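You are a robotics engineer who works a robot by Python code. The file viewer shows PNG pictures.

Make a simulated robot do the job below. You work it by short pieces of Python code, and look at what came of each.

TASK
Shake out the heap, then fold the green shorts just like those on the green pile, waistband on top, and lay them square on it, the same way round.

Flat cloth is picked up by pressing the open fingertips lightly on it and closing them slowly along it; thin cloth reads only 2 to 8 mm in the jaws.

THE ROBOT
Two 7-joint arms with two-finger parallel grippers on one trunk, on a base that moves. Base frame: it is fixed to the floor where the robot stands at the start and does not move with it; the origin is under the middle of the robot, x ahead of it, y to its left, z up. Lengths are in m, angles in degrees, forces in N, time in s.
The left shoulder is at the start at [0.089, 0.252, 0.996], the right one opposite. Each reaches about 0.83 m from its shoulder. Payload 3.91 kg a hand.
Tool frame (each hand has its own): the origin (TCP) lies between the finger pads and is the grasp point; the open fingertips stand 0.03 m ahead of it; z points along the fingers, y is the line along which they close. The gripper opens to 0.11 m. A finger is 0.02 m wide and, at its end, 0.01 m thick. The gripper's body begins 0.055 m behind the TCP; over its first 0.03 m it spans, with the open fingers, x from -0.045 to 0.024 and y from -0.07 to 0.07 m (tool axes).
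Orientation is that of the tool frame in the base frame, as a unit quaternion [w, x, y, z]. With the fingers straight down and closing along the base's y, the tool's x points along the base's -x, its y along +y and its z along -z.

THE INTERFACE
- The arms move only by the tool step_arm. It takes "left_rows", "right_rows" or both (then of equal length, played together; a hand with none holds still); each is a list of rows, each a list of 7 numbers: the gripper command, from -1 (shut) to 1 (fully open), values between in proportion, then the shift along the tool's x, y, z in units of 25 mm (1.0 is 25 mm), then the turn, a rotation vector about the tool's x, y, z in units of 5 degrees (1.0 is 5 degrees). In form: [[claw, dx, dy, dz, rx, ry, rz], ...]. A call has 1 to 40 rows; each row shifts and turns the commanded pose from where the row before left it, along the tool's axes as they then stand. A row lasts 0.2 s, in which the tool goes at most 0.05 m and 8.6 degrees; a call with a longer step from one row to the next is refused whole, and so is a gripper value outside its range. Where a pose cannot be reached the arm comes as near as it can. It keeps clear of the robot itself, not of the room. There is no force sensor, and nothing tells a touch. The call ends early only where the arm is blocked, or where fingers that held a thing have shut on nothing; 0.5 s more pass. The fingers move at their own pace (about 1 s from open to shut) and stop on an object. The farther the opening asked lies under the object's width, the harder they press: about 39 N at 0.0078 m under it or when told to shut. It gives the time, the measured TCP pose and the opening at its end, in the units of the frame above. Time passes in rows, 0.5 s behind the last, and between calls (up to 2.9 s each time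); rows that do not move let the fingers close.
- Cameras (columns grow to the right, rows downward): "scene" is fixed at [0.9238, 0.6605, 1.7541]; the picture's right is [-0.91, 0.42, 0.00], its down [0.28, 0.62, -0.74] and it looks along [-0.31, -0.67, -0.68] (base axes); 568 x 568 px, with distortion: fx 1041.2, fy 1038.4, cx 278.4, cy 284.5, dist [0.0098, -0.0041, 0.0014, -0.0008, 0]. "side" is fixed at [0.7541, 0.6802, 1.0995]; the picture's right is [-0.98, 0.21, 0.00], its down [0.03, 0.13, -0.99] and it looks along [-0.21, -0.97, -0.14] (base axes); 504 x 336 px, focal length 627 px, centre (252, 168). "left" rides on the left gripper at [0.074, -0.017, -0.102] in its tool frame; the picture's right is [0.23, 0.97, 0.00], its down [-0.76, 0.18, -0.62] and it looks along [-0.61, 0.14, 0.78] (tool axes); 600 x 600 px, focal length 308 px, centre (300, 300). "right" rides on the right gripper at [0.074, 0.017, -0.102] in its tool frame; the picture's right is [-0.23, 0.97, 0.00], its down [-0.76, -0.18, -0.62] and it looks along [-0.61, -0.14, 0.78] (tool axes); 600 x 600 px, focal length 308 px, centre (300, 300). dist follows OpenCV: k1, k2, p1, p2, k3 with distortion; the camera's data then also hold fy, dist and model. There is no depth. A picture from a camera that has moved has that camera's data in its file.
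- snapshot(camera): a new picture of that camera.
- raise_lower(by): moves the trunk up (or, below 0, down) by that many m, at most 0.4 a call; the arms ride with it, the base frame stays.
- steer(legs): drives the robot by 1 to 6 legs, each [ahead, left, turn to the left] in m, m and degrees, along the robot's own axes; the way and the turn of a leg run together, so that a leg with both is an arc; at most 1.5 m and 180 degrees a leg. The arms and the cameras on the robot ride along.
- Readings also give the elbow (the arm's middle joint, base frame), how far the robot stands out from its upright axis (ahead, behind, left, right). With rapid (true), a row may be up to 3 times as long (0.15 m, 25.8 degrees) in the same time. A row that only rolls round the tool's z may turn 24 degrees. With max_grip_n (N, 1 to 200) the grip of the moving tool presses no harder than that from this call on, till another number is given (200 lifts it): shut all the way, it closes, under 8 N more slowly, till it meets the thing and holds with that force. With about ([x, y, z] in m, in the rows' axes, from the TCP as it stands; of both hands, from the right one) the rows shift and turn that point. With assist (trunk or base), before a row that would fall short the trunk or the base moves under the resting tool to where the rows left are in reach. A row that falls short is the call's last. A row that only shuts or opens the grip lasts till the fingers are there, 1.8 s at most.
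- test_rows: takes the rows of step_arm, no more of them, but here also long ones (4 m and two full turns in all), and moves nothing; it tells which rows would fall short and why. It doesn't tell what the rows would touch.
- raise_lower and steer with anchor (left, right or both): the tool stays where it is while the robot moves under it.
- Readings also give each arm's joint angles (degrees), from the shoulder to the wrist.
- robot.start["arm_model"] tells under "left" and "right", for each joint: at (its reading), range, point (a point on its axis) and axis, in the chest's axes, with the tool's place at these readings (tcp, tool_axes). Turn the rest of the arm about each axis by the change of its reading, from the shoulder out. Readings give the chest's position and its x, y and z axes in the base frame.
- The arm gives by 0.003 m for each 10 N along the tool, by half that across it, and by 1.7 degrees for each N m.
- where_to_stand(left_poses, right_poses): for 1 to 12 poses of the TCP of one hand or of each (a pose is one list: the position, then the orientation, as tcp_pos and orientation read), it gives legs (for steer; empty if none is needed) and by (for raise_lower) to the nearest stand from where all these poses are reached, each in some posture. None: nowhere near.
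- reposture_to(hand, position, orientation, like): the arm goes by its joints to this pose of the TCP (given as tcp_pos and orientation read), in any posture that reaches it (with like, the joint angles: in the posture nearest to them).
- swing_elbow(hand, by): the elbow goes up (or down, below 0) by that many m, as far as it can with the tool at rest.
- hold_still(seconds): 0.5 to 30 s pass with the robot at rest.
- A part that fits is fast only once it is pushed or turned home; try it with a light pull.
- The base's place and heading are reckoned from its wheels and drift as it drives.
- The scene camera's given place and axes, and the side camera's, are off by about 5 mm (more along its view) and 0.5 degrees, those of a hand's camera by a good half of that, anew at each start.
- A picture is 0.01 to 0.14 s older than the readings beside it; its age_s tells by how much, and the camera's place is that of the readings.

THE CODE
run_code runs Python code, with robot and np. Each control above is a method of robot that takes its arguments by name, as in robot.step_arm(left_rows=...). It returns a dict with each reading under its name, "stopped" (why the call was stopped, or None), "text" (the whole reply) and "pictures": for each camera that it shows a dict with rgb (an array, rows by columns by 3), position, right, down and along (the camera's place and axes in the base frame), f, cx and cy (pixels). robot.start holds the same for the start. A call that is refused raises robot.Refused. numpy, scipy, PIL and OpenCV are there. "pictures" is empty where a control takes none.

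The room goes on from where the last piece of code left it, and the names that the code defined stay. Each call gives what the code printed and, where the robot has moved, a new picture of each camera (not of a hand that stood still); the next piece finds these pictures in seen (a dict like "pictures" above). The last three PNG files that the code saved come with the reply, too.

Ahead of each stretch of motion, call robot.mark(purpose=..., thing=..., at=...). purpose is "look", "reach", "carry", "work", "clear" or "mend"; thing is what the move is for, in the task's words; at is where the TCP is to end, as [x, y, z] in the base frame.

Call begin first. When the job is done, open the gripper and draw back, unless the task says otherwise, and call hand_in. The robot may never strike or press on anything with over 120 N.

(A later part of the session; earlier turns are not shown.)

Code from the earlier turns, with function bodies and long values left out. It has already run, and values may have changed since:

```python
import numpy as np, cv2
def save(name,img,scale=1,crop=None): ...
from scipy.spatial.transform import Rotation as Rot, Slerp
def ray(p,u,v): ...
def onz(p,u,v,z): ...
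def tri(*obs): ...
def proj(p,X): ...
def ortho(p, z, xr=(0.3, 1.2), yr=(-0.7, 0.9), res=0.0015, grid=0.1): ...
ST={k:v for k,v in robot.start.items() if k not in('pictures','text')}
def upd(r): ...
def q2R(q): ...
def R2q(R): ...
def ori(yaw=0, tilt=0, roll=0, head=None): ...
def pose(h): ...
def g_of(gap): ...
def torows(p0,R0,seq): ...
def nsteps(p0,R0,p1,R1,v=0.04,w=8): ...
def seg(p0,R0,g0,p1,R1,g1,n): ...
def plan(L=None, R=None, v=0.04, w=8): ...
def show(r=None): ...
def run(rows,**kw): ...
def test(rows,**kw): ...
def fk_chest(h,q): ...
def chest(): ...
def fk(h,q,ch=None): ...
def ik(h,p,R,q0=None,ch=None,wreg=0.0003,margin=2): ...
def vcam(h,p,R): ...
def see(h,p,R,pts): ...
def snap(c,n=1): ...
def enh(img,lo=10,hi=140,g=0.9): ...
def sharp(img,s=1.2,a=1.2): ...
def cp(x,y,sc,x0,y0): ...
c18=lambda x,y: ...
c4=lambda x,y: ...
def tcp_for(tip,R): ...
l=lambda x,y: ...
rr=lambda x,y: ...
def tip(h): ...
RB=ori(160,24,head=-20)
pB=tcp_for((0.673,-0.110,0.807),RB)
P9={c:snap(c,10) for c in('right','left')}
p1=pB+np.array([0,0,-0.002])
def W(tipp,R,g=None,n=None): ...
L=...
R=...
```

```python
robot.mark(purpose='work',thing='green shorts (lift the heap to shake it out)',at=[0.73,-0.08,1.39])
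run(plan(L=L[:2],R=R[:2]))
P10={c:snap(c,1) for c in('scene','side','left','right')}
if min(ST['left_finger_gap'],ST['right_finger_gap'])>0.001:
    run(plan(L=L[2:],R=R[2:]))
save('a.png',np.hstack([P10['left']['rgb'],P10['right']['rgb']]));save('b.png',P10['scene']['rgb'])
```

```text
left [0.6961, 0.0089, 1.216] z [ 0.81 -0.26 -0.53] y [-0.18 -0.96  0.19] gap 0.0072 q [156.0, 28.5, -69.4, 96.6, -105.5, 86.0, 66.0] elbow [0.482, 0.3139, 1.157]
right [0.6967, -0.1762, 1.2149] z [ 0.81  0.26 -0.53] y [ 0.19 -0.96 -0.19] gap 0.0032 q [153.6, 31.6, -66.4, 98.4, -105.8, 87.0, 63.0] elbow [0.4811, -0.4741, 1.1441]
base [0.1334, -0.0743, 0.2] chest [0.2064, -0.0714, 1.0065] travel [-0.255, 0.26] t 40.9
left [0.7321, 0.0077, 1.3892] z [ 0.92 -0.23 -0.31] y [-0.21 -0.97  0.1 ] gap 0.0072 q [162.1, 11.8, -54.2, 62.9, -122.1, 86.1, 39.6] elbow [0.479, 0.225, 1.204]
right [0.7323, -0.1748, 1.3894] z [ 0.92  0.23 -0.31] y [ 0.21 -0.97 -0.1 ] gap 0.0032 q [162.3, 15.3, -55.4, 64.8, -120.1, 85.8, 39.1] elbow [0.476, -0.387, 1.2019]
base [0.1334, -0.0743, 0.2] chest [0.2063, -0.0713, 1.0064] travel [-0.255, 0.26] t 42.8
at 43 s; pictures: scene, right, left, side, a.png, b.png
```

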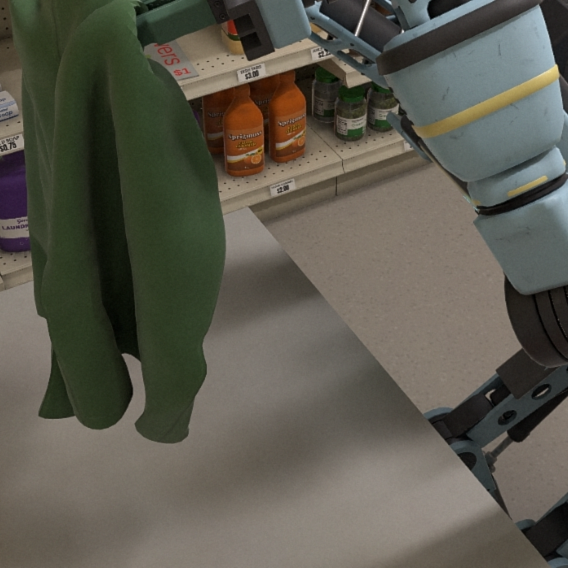

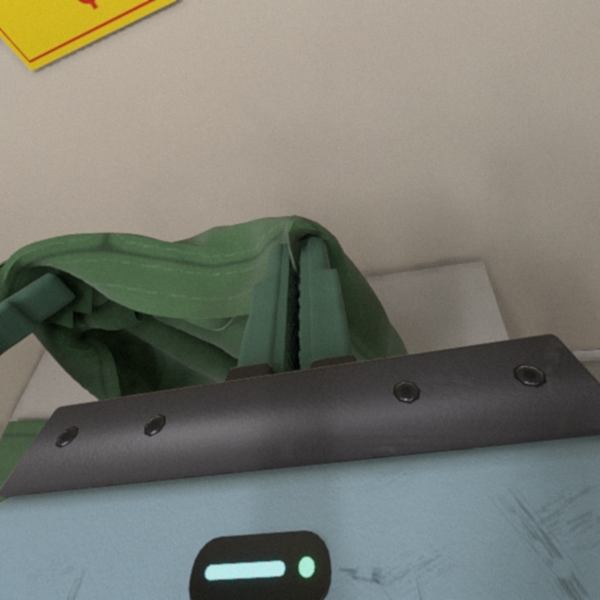

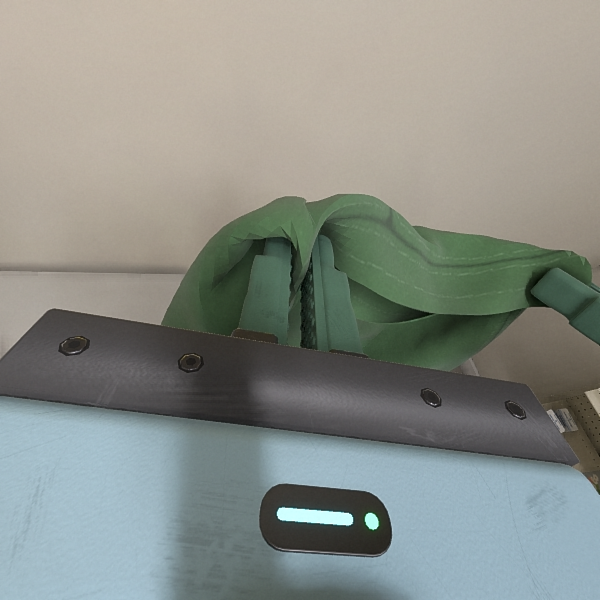

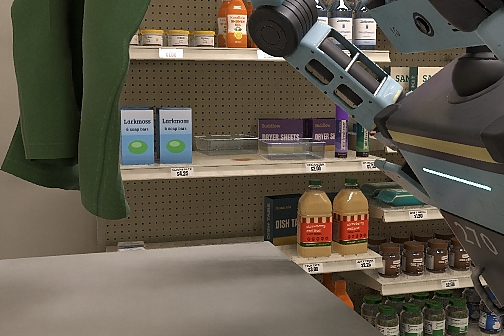

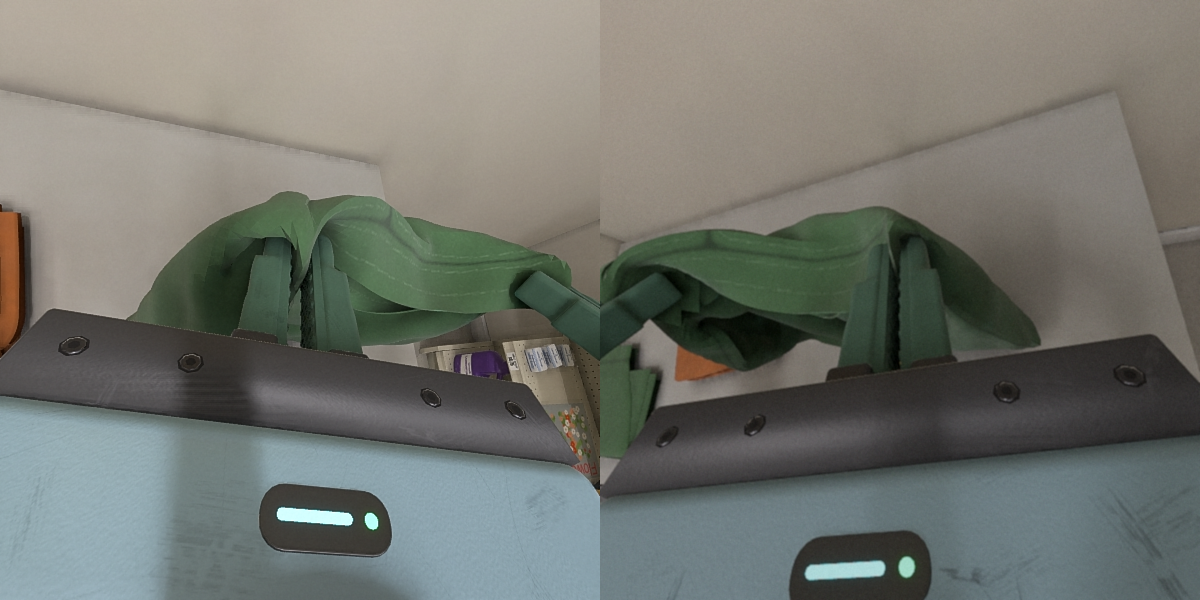

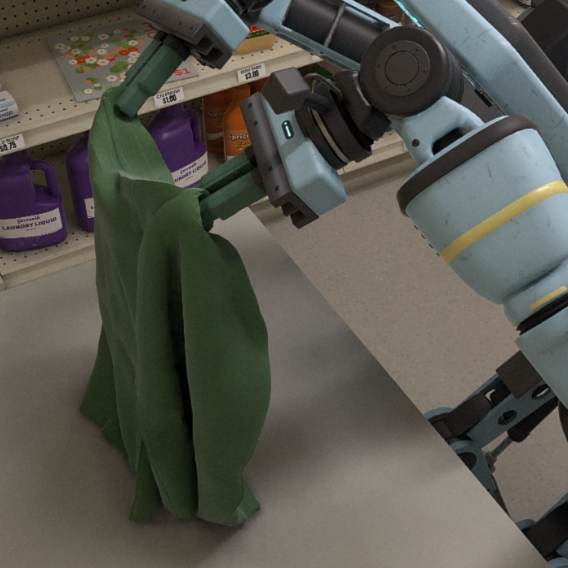

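```python
P11={c:snap(c,6) for c in('scene','side','left','right')}
save('a.png',enh(sharp(P11['right']['rgb'],1.5,1.2),3,130,0.7),3,(0,200,420,420))
save('b.png',np.hstack([cv2.resize(enh(P11['scene']['rgb'][0:460,0:260],3,110,0.8),None,fx=2.2,fy=2.2,interpolation=cv2.INTER_CUBIC)[:1000],cv2.resize(enh(P11['side']['rgb'][0:250,0:160],3,110,0.8),None,fx=4,fy=4,interpolation=cv2.INTER_CUBIC)[:1000]]))
save('c.png',enh(P11['left']['rgb'],3,150,0.8),2.8,(150,180,600,390))
```

```text
at 48 s; pictures: a.png, b.png, c.png
```

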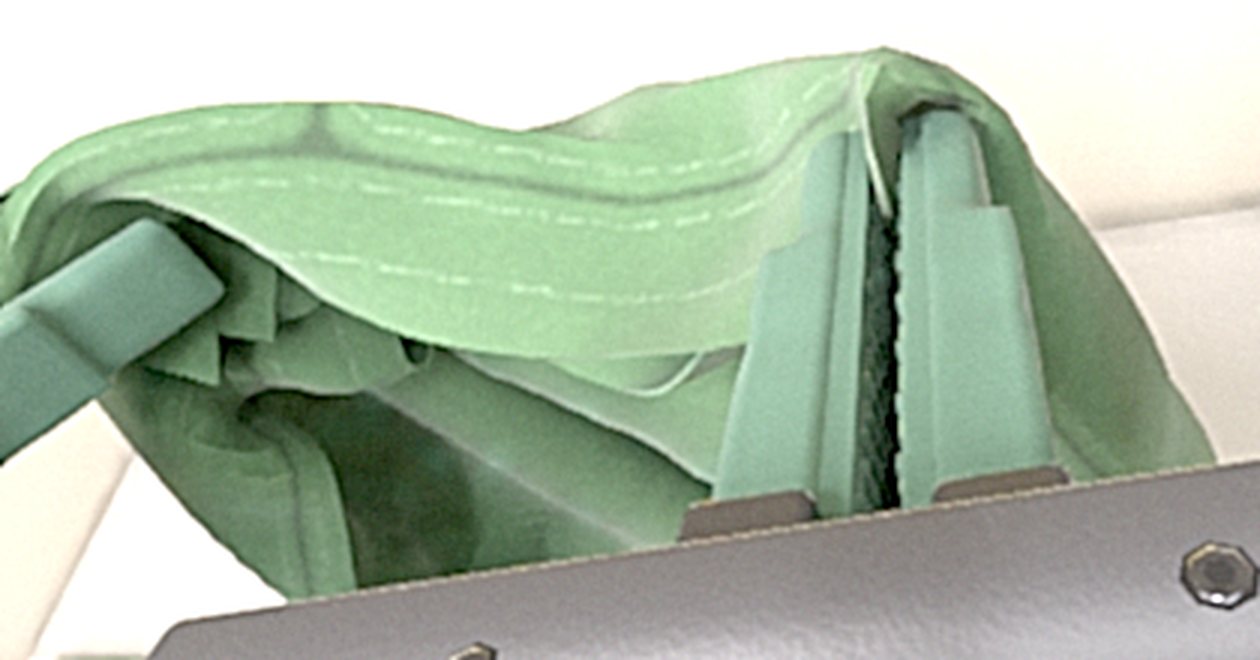

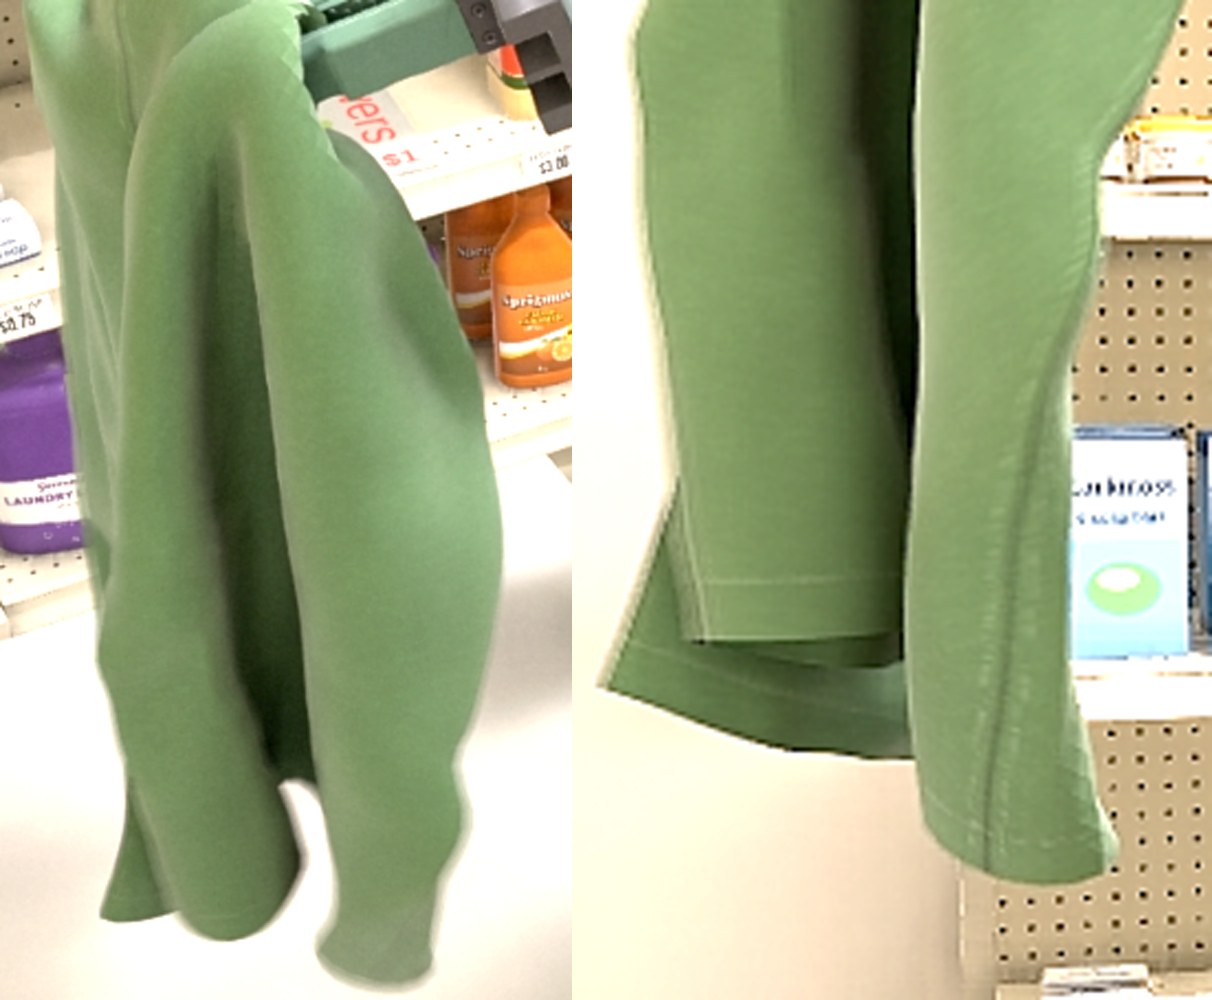

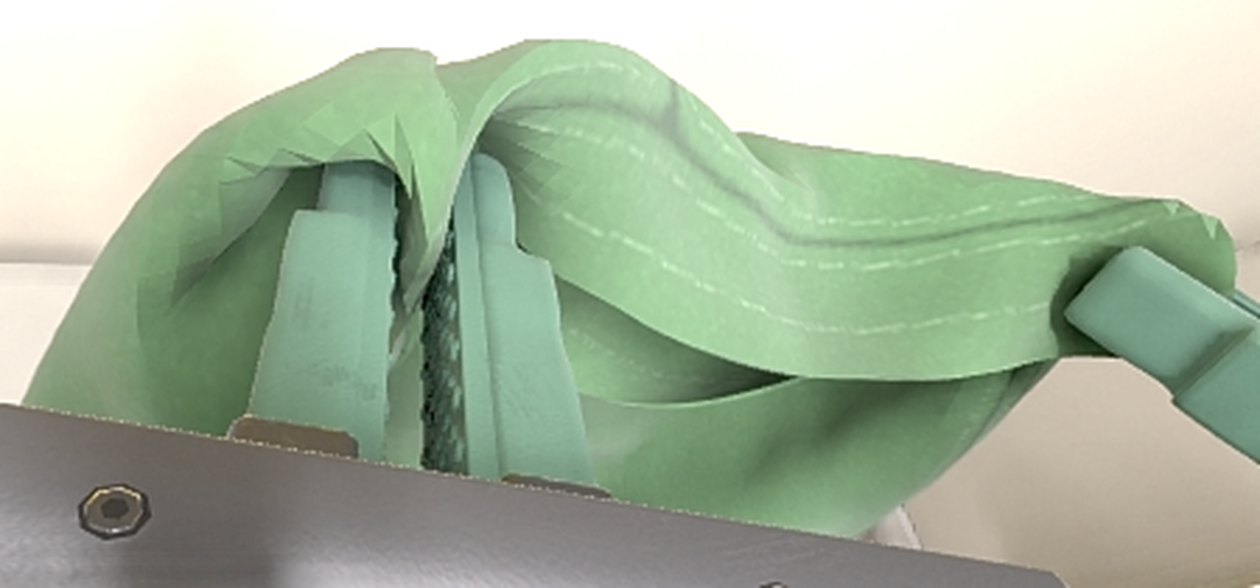

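```python
pl,Rl=pose('left')
L=[(pl+np.array([0,-0.01,-0.03]),None,g_of(0.06),3),(pl+np.array([0,0,-0.04])-0.08*Rl.apply([0,0,1]),None,g_of(0.07)),((0.61,0.10,1.10),ori(135,80,head=-45),g_of(0.07))]
R=[(None,None,None),(None,None,None),W((0.78,-0.11,1.43),ori(192,76,head=16))]
rows=plan(L=L,R=R);t=robot.test_rows(**rows);print(t['text'])
if 'every row' in t['text']:
    robot.mark(purpose='reach',thing='green shorts (left corner of waistband)',at=[0.74,-0.07,1.06])
    run(rows)
```

```text
every row is in reach
left [0.6108, 0.0997, 1.0992] z [ 0.69 -0.7  -0.17] y [-0.71 -0.7  -0.  ] gap 0.0704 q [104.8, 63.1, -33.4, 136.3, -106.9, 50.8, 32.7] elbow [0.3848, 0.47, 0.9589]
right [0.7525, -0.118, 1.4365] z [ 0.93  0.27 -0.24] y [ 0.26 -0.96 -0.07] gap 0.0032 q [169.1, 1.5, -55.9, 40.3, -121.0, 76.0, 28.8] elbow [0.4539, -0.3081, 1.2349]
base [0.1334, -0.0743, 0.2] chest [0.2063, -0.0713, 1.0067] travel [-0.255, 0.26] t 51.3
at 51 s; pictures: scene, right, left, side
```

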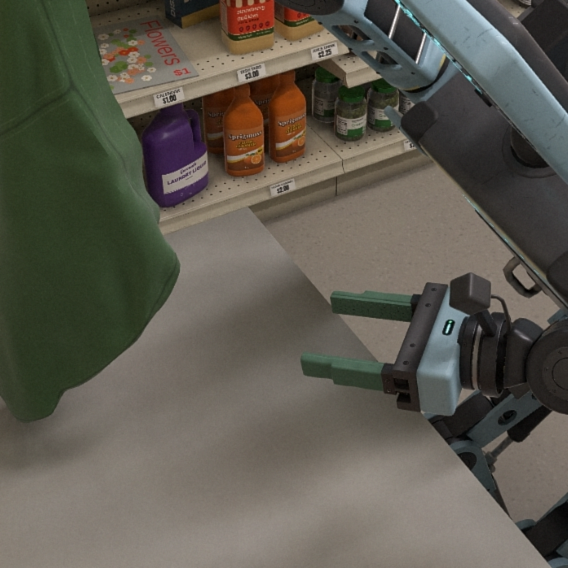

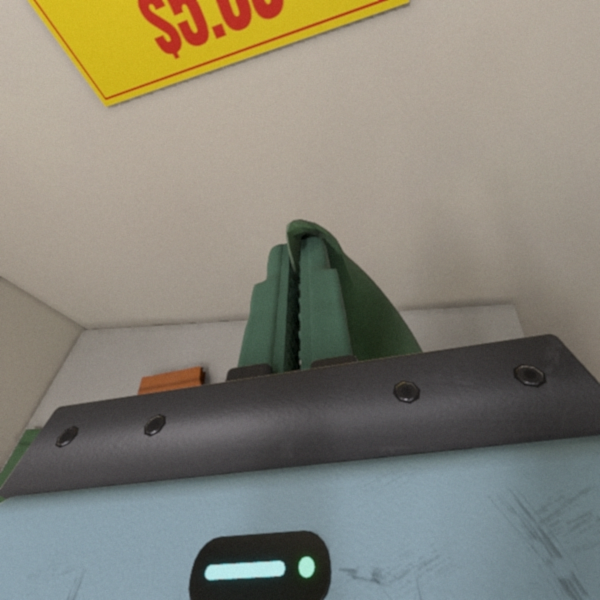

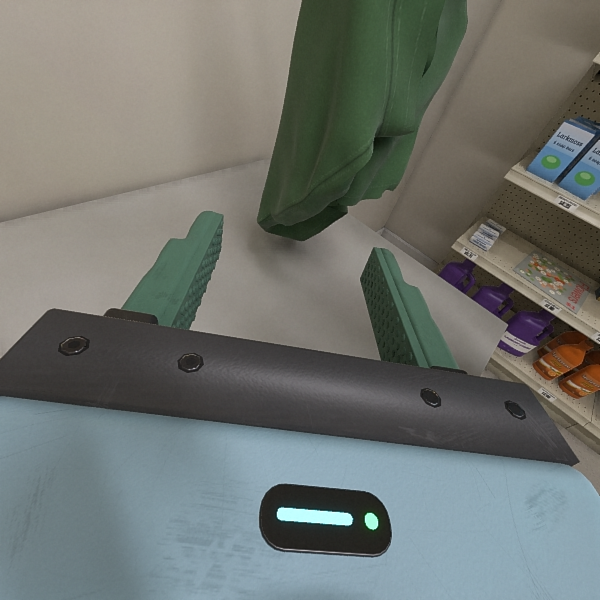

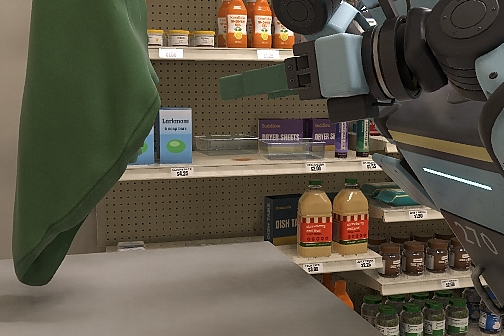

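```python
def big(img,crop,sc,lo=3,hi=110,g=0.8):
    x0,y0,x1,y1=crop;return cv2.resize(enh(img[y0:y1,x0:x1],lo,hi,g),None,fx=sc,fy=sc,interpolation=cv2.INTER_CUBIC)
a=snap('left',1);b=snap('side',1)
P12={c:snap(c,4) for c in('scene','side','left')}
print(np.abs(snap('left',1)['rgb'].astype(int)-a['rgb']).mean(),ST['clock'])
save('a.png',big(P12['left']['rgb'],(240,0,480,250),4.4))
save('b.png',big(P12['scene']['rgb'],(0,60,220,360),3.5))
save('c.png',big(P12['side']['rgb'],(20,0,200,220),4.5))
```

```text
2.569366666666667 51.3
at 56 s; pictures: a.png, b.png, c.png
```

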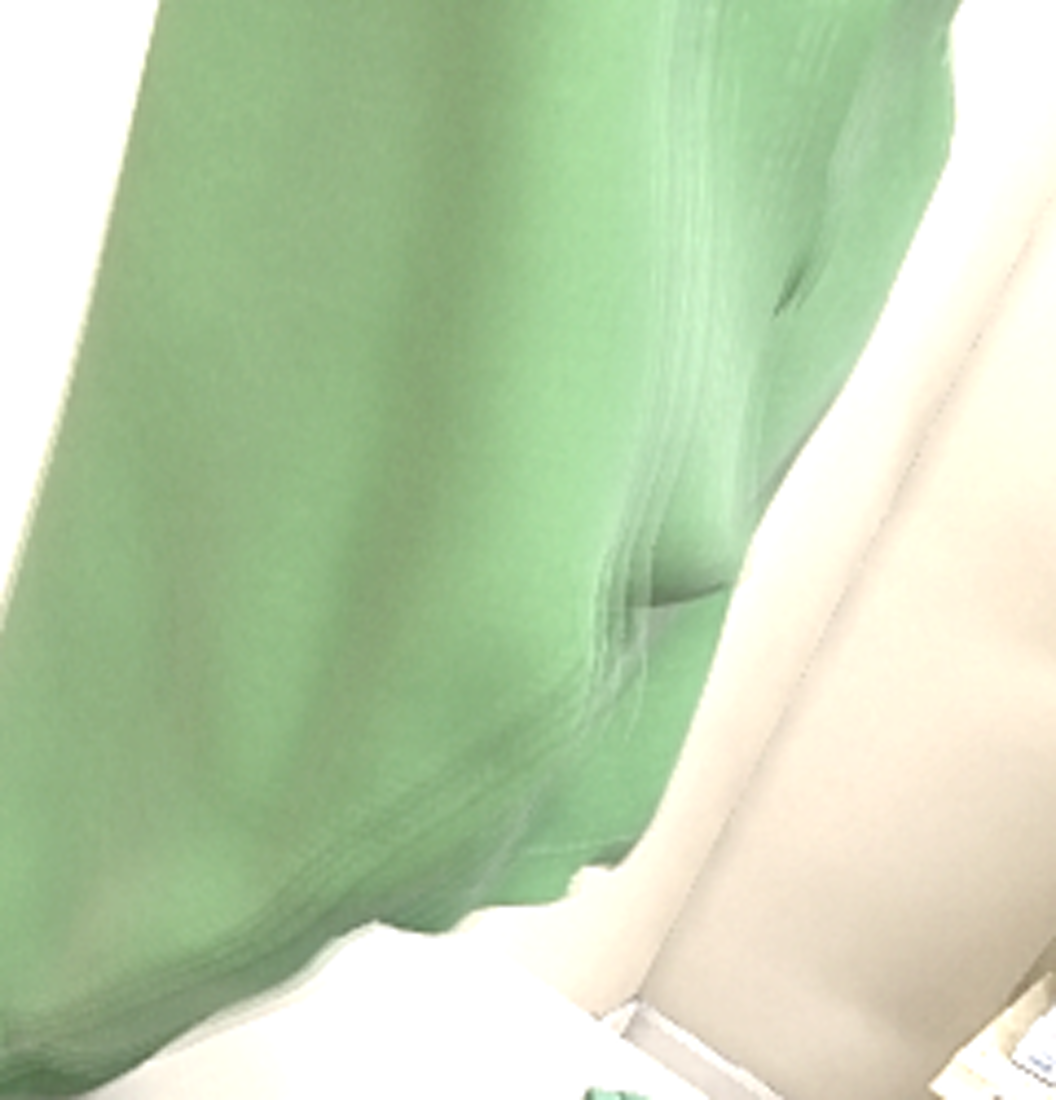

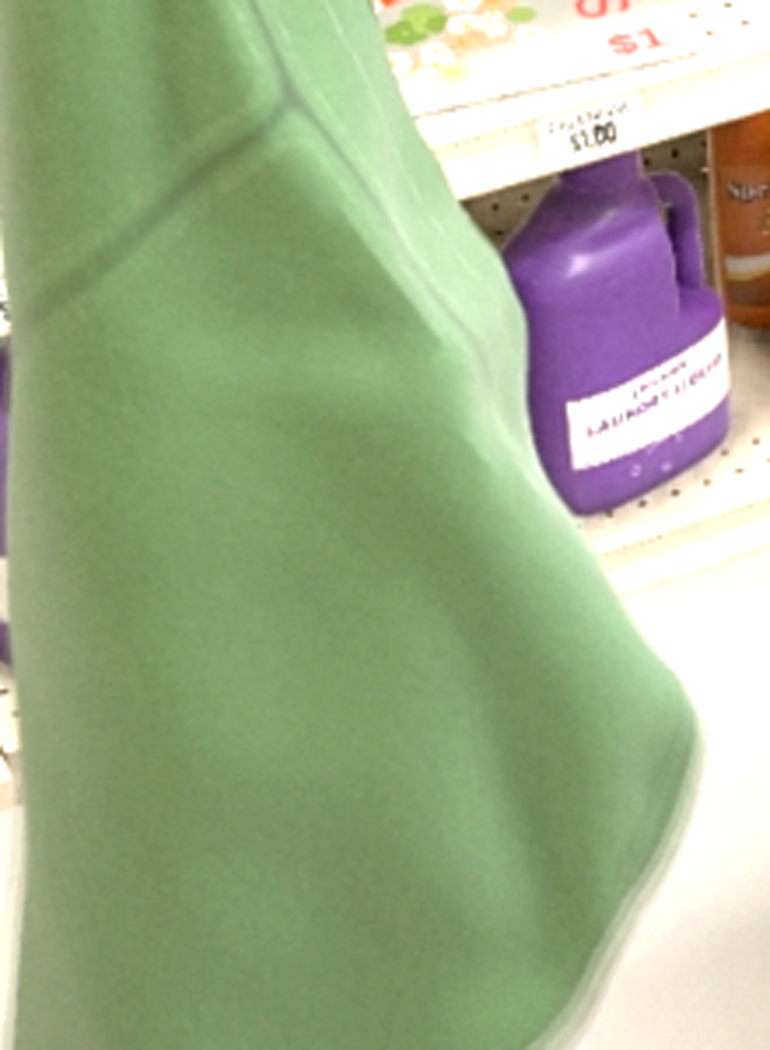

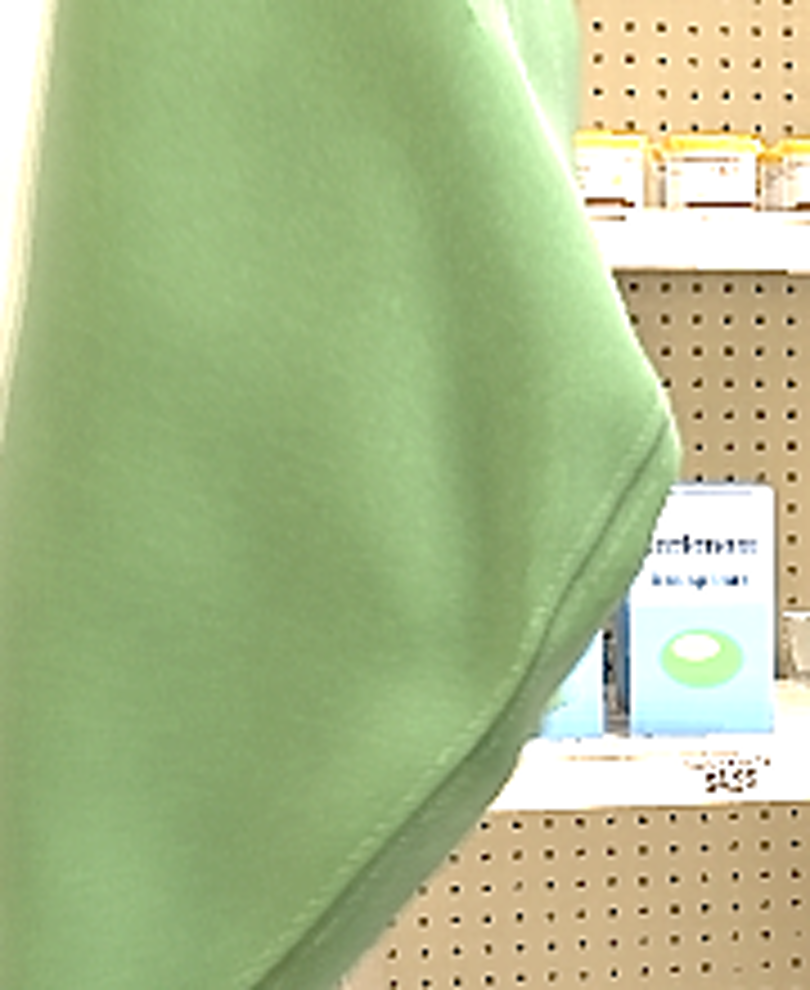

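```python
P12={c:snap(c,1) for c in('scene','side','left')}
a=snap('left',1)
print(np.abs(cv2.GaussianBlur(P12['left']['rgb'],(0,0),1.5).astype(int)-cv2.GaussianBlur(a['rgb'],(0,0),1.5))[:240,260:480].max())
save('a.png',big(P12['left']['rgb'],(320,0,480,210),5.5,3,130,0.9))
save('b.png',big(P12['scene']['rgb'],(0,0,220,440),2.4))
save('c.png',big(P12['side']['rgb'],(0,0,200,300),3.3))
```

```text
56
at 59 s; pictures: a.png, b.png, c.png
```

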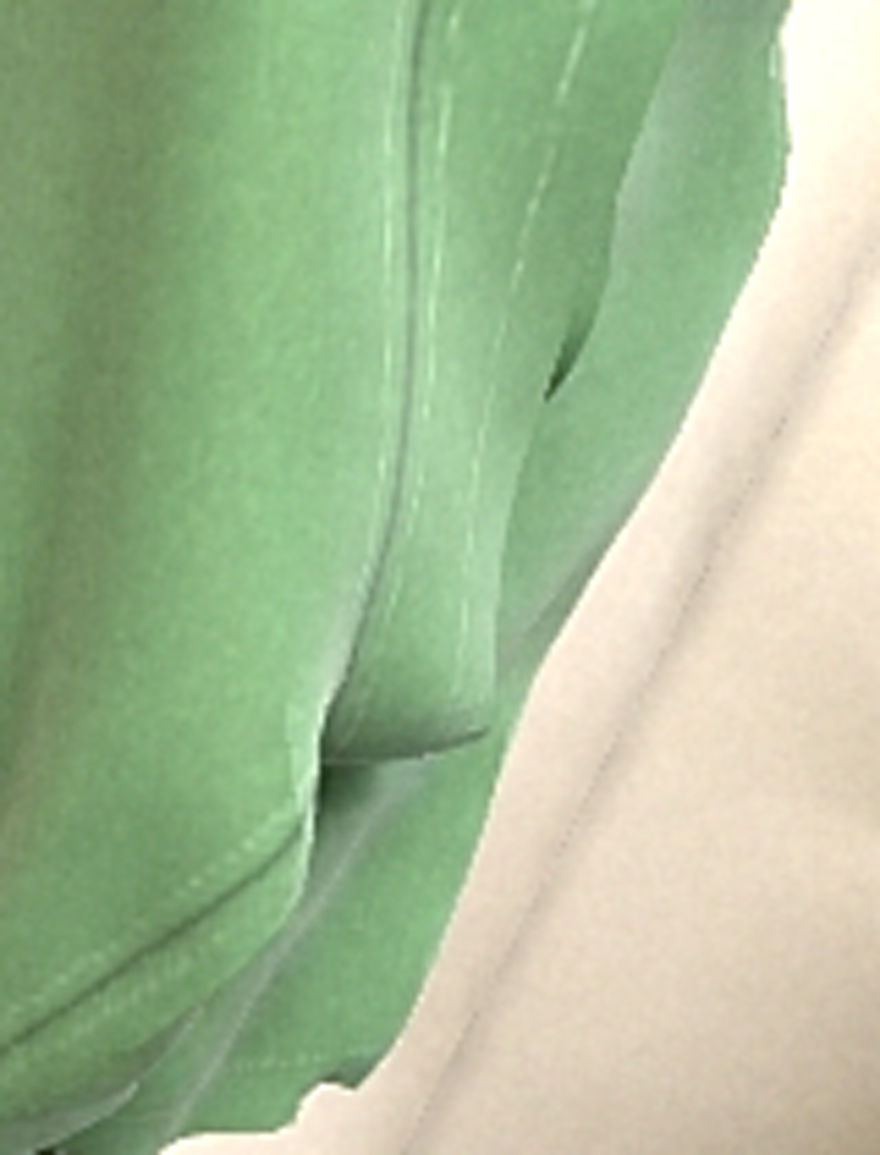

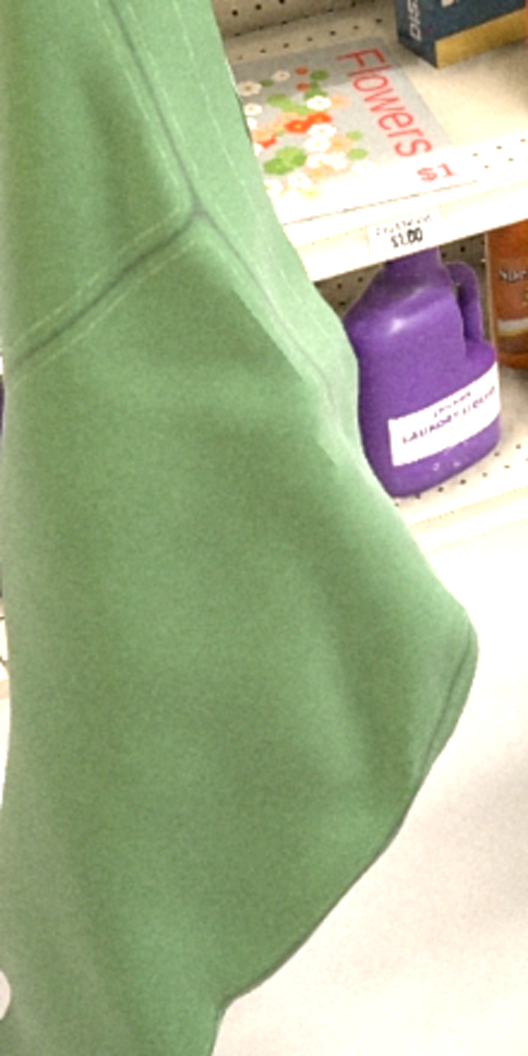

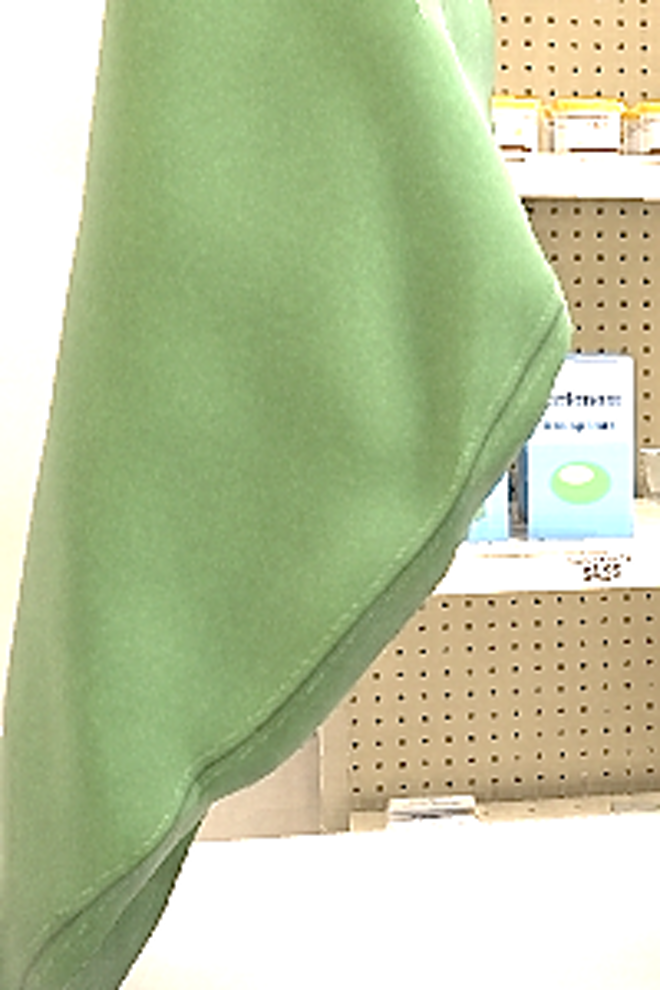

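```python
def gmask(img):
    f=cv2.GaussianBlur(img,(0,0),0.8).astype(float);return (f[...,1]>1.17*f[...,0])&(f[...,1]>1.17*f[...,2])
def edge():
    r=robot.snapshot(camera='side');m=gmask(r['pictures']['side']['rgb'])
    e=[np.argmin(m[v,60:])+60 for v in range(70,130)];return r.get('clock'),int(max(e))
print([edge() for i in range(14)])
upd(robot.hold_still(seconds=10))
print([edge() for i in range(10)])
P12={c:snap(c,1) for c in('scene','side','left')}
save('a.png',big(P12['left']['rgb'],(260,0,490,260),4,3,130,0.9))
```

```text
[(None, 176), (None, 176), (None, 176), (None, 175), (None, 175), (None, 175), (None, 175), (None, 175), (None, 175), (None, 174), (None, 175), (None, 174), (None, 175), (None, 175)]
[(None, 173), (None, 173), (None, 173), (None, 173), (None, 173), (None, 173), (None, 173), (None, 173), (None, 173), (None, 173)]
at 73 s; pictures: scene, side, a.png
```

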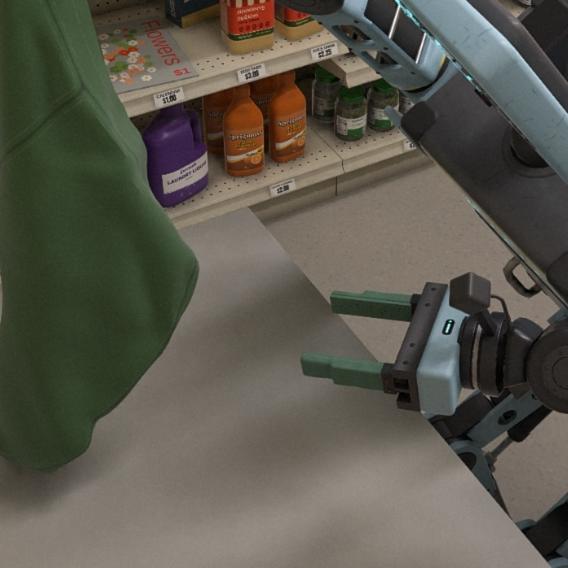

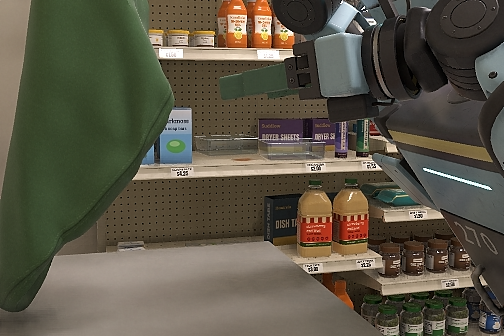

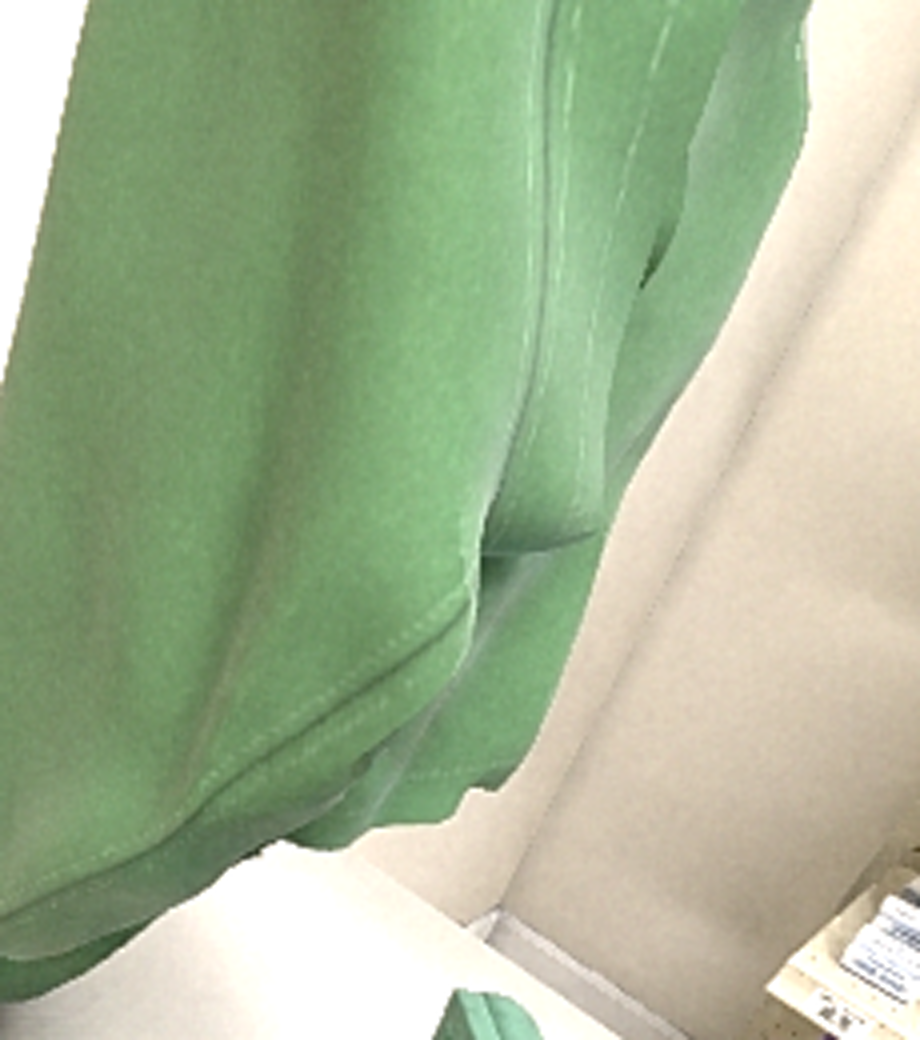

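```python
l=lambda x,y:(P12['left'],*cp(x,y,4,260,0))
print('bulge seam',tri(l(468,592),(P12['side'],170,93),(P12['scene'],196,262)))
print('kink',tri(l(200,815),(P12['side'],56,243),(P12['scene'],93,424)))
for nm,px in(('corner',(600,532)),('seam end',(485,552)),('band up',(620,200))):
    o,d=ray(*l(*px))
    for s_ in(0.30,0.33,0.36,0.39): print(nm,s_,o+d*s_,round(np.linalg.norm(o+d*s_-tip('right')),3),np.round(proj(P12['side'],o+d*s_)),np.round(proj(P12['scene'],o+d*s_)))
```

```text
bulge seam (array([ 0.6881, -0.0556,  1.0935]), [0.0078, 0.0091, 0.0073])
kink (array([ 0.8123, -0.1029,  0.9194]), [0.0562, 0.0251, 0.0421])
corner 0.3 [ 0.6831 -0.0893  1.112 ] 0.332 [176.  71.] [180. 226.]
corner 0.33 [ 0.6954 -0.1156  1.1043] 0.336 [165.  78.] [159. 220.]
corner 0.36 [ 0.7077 -0.1418  1.0966] 0.342 [154.  84.] [139. 214.]
corner 0.39 [ 0.72   -0.1681  1.0889] 0.35 [143.  90.] [120. 208.]
seam end 0.3 [ 0.6997 -0.0776  1.1018] 0.339 [163.  80.] [168. 245.]
seam end 0.33 [ 0.7137 -0.1027  1.0931] 0.343 [151.  87.] [147. 241.]
seam end 0.36 [ 0.7276 -0.1278  1.0844] 0.349 [139.  94.] [126. 237.]
seam end 0.39 [ 0.7416 -0.1529  1.0757] 0.358 [127. 100.] [106. 232.]
band up 0.3 [ 0.7063 -0.0871  1.16  ] 0.28 [156.  30.] [154. 194.]
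band up 0.33 [ 0.7209 -0.1131  1.1571] 0.278 [143.  34.] [130. 185.]
band up 0.36 [ 0.7355 -0.1392  1.1542] 0.28 [130.  38.] [107. 176.]
band up 0.39 [ 0.7501 -0.1652  1.1513] 0.285 [119.  41.] [ 85. 168.]
at 73 s; pictures: none, as the robot has not moved
```

```python
pr,Rr_=pose('right')
Rn=ori(192,78,head=14)*Rot.from_euler('z',80,degrees=True)
rows=plan(L=[((0.61,0.02,1.115),ori(155,80,head=-25),g_of(0.06))],R=[W((0.775,-0.11,1.44),Rn,None,14)])
t=robot.test_rows(**rows);print(t['text'])
if 'every row' in t['text']:
    run(rows);upd(robot.hold_still(seconds=3))
```

```text
every row is in reach
left [0.6102, 0.02, 1.1151] z [ 0.89 -0.42 -0.17] y [-0.42 -0.91  0.  ] gap 0.0616 q [121.8, 36.6, -48.5, 139.7, -138.8, 89.2, 62.6] elbow [0.5029, 0.3609, 0.9959]
right [0.7475, -0.1175, 1.447] z [ 0.95  0.24 -0.21] y [-0.17 -0.18 -0.97] gap 0.0032 q [167.6, -0.1, -49.2, 41.2, -129.7, 77.8, 107.3] elbow [0.4581, -0.3, 1.2318]
base [0.1334, -0.0743, 0.2] chest [0.2061, -0.0715, 1.0085] travel [-0.255, 0.26] t 76.1
at 79 s; pictures: scene, right, left, side
```

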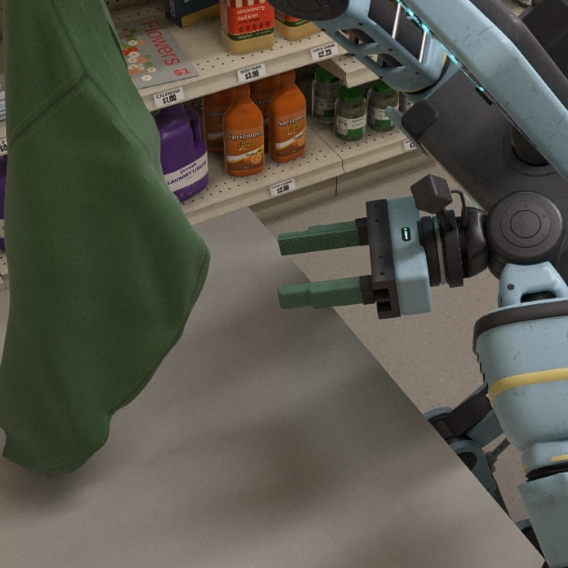

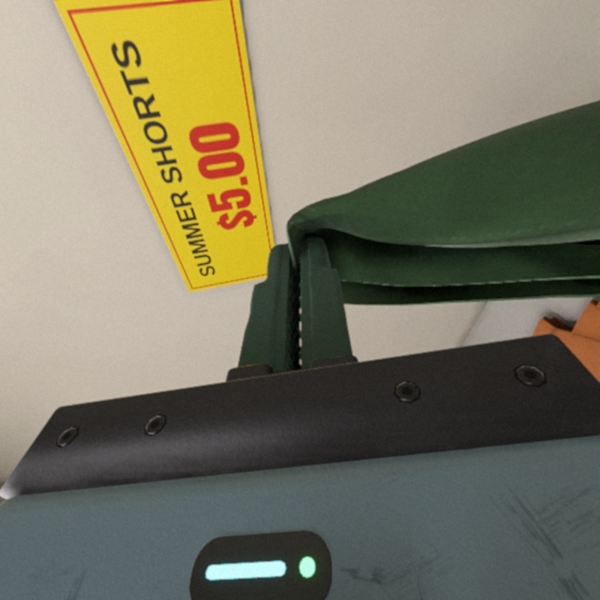

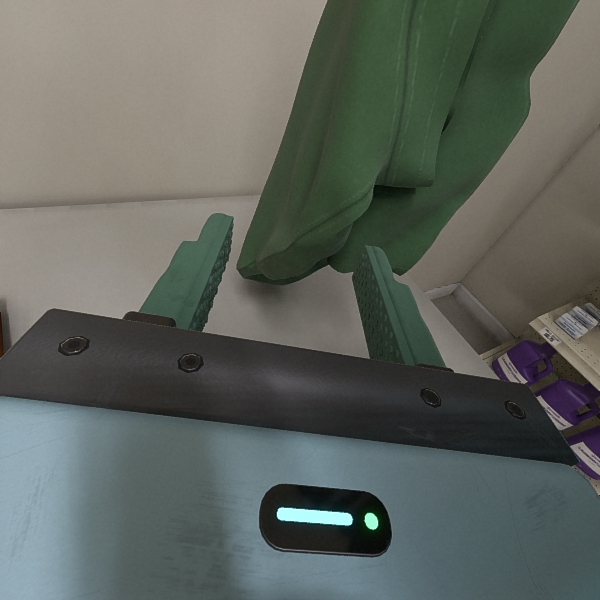

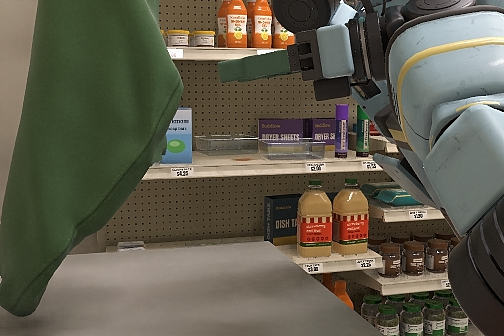

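```python
P13={c:snap(c,2) for c in('scene','side','left','right')}
save('a.png',big(P13['left']['rgb'],(300,0,560,260),4,3,130,0.9))
save('b.png',np.hstack([big(P13['scene']['rgb'],(100,60,230,340),3),big(P13['side']['rgb'],(100,0,200,210),4)]))
save('c.png',big(P13['right']['rgb'],(270,90,600,330),3,3,100,0.8))
print('hem',tri((P13['side'],17,315),(P13['scene'],45,472)))
print('bulge',tri((P13['side'],183,86),(P13['scene'],209,253)))
```

```text
hem (array([ 0.8701, -0.0807,  0.8264]), [0.0087, 0.0087])
bulge (array([ 0.6729, -0.0554,  1.0962]), [0.0062, 0.0062])
at 79 s; pictures: a.png, b.png, c.png
```

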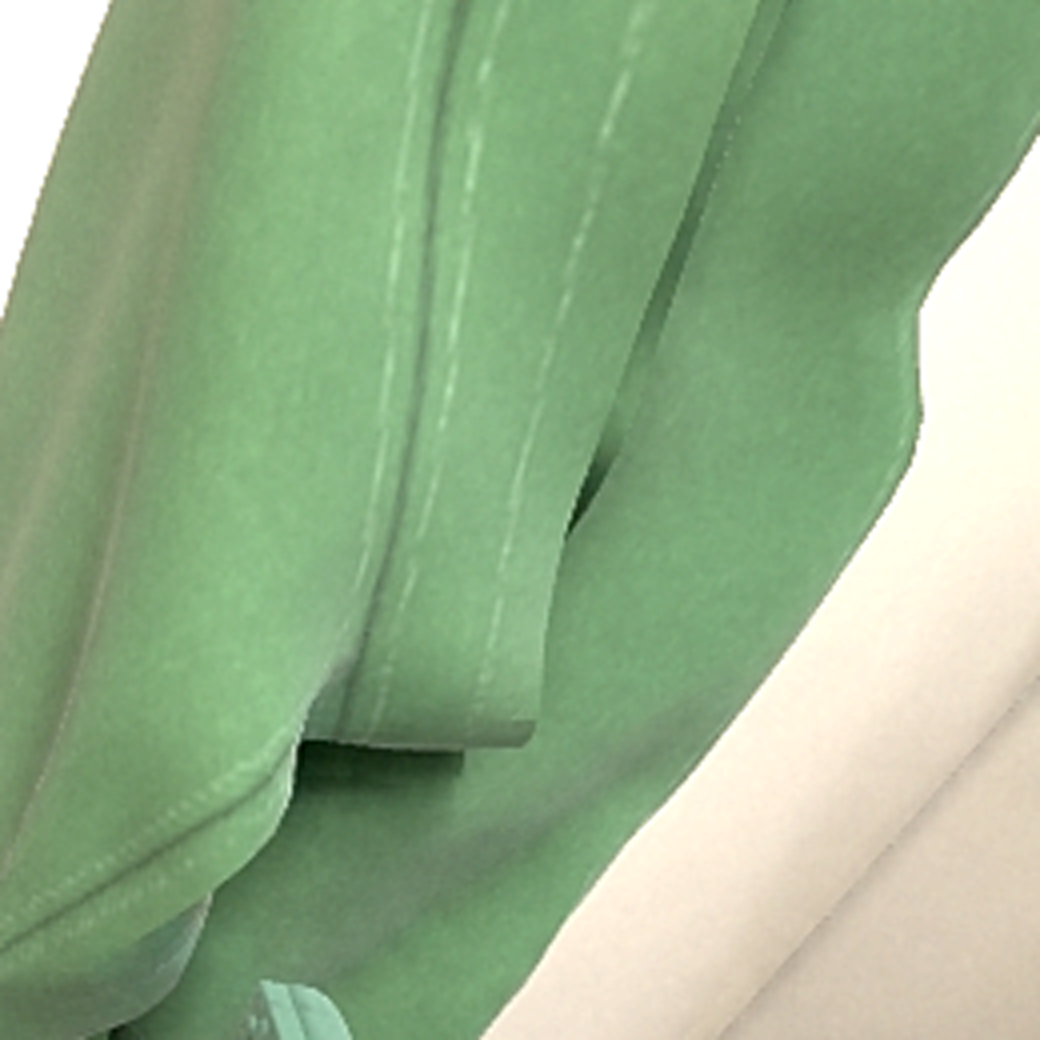

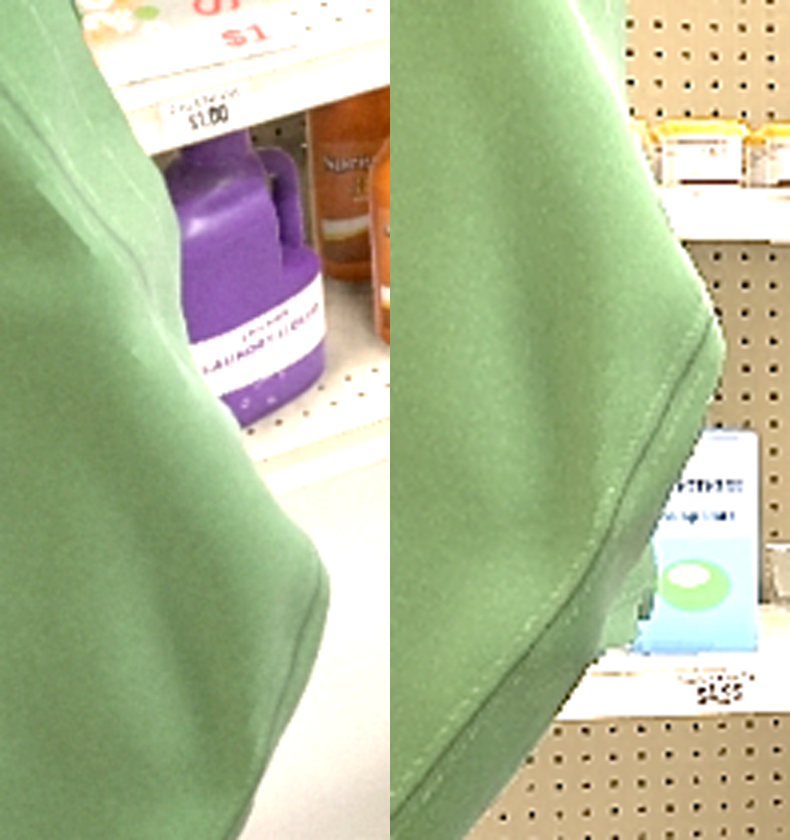

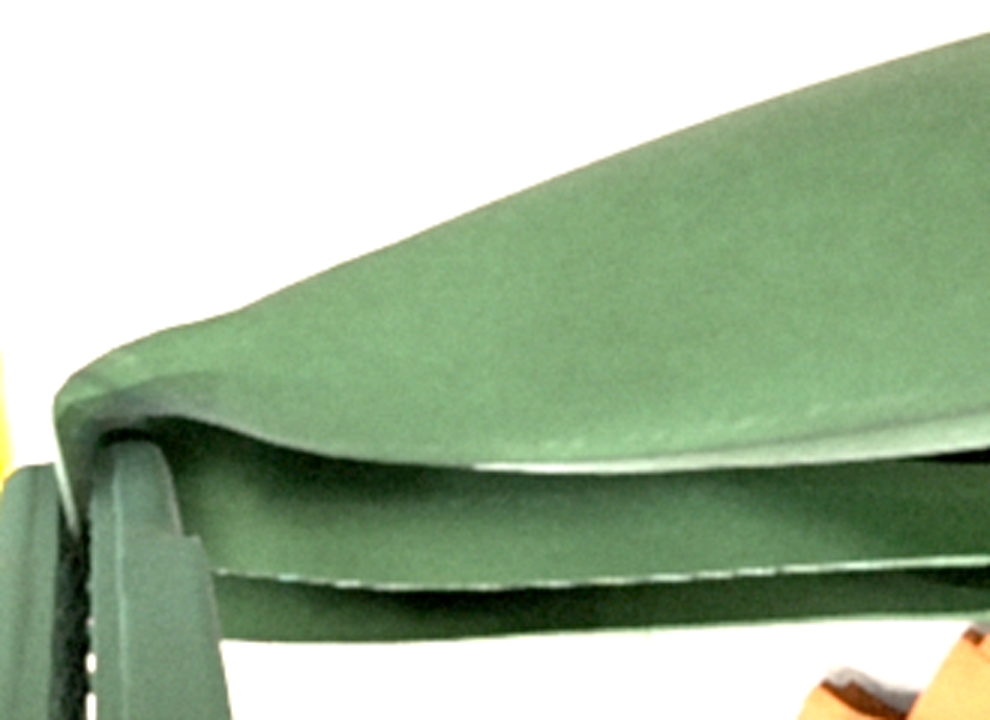

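```python
robot.mark(purpose='work',thing='green shorts (stand up to hold them free)',at=ST['right_tcp_pos'])
r=upd(robot.raise_lower(by=0.2,anchor='both'));show(r);print(ST['chest axes'],ST['stands out'])
print(fk('right',ST['right_joint angles'])[2][1])
```

```text
left [0.6103, 0.0201, 1.1145] z [ 0.89 -0.42 -0.17] y [-0.42 -0.91  0.  ] gap 0.0616 q [108.1, 41.2, -57.1, 143.8, -152.3, 82.1, 65.8] elbow [0.4718, 0.3812, 1.0251]
right [0.7479, -0.1171, 1.4459] z [ 0.95  0.24 -0.21] y [-0.17 -0.19 -0.97] gap 0.0032 q [151.1, 8.1, -51.4, 65.3, -133.3, 81.1, 118.2] elbow [0.4901, -0.347, 1.251]
base [0.1334, -0.0743, 0.2] chest [0.1923, -0.0714, 1.082] travel [-0.335, 0.179] t 81.3
[[0.8508, 0.0, -0.5254], [0.0, 1.0, 0.0], [0.5254, 0.0, 0.8508]] [0.65, 0.31, 0.53, 0.36]
[ 0.2093 -0.3234  1.0715]
at 81 s; pictures: scene, side
```

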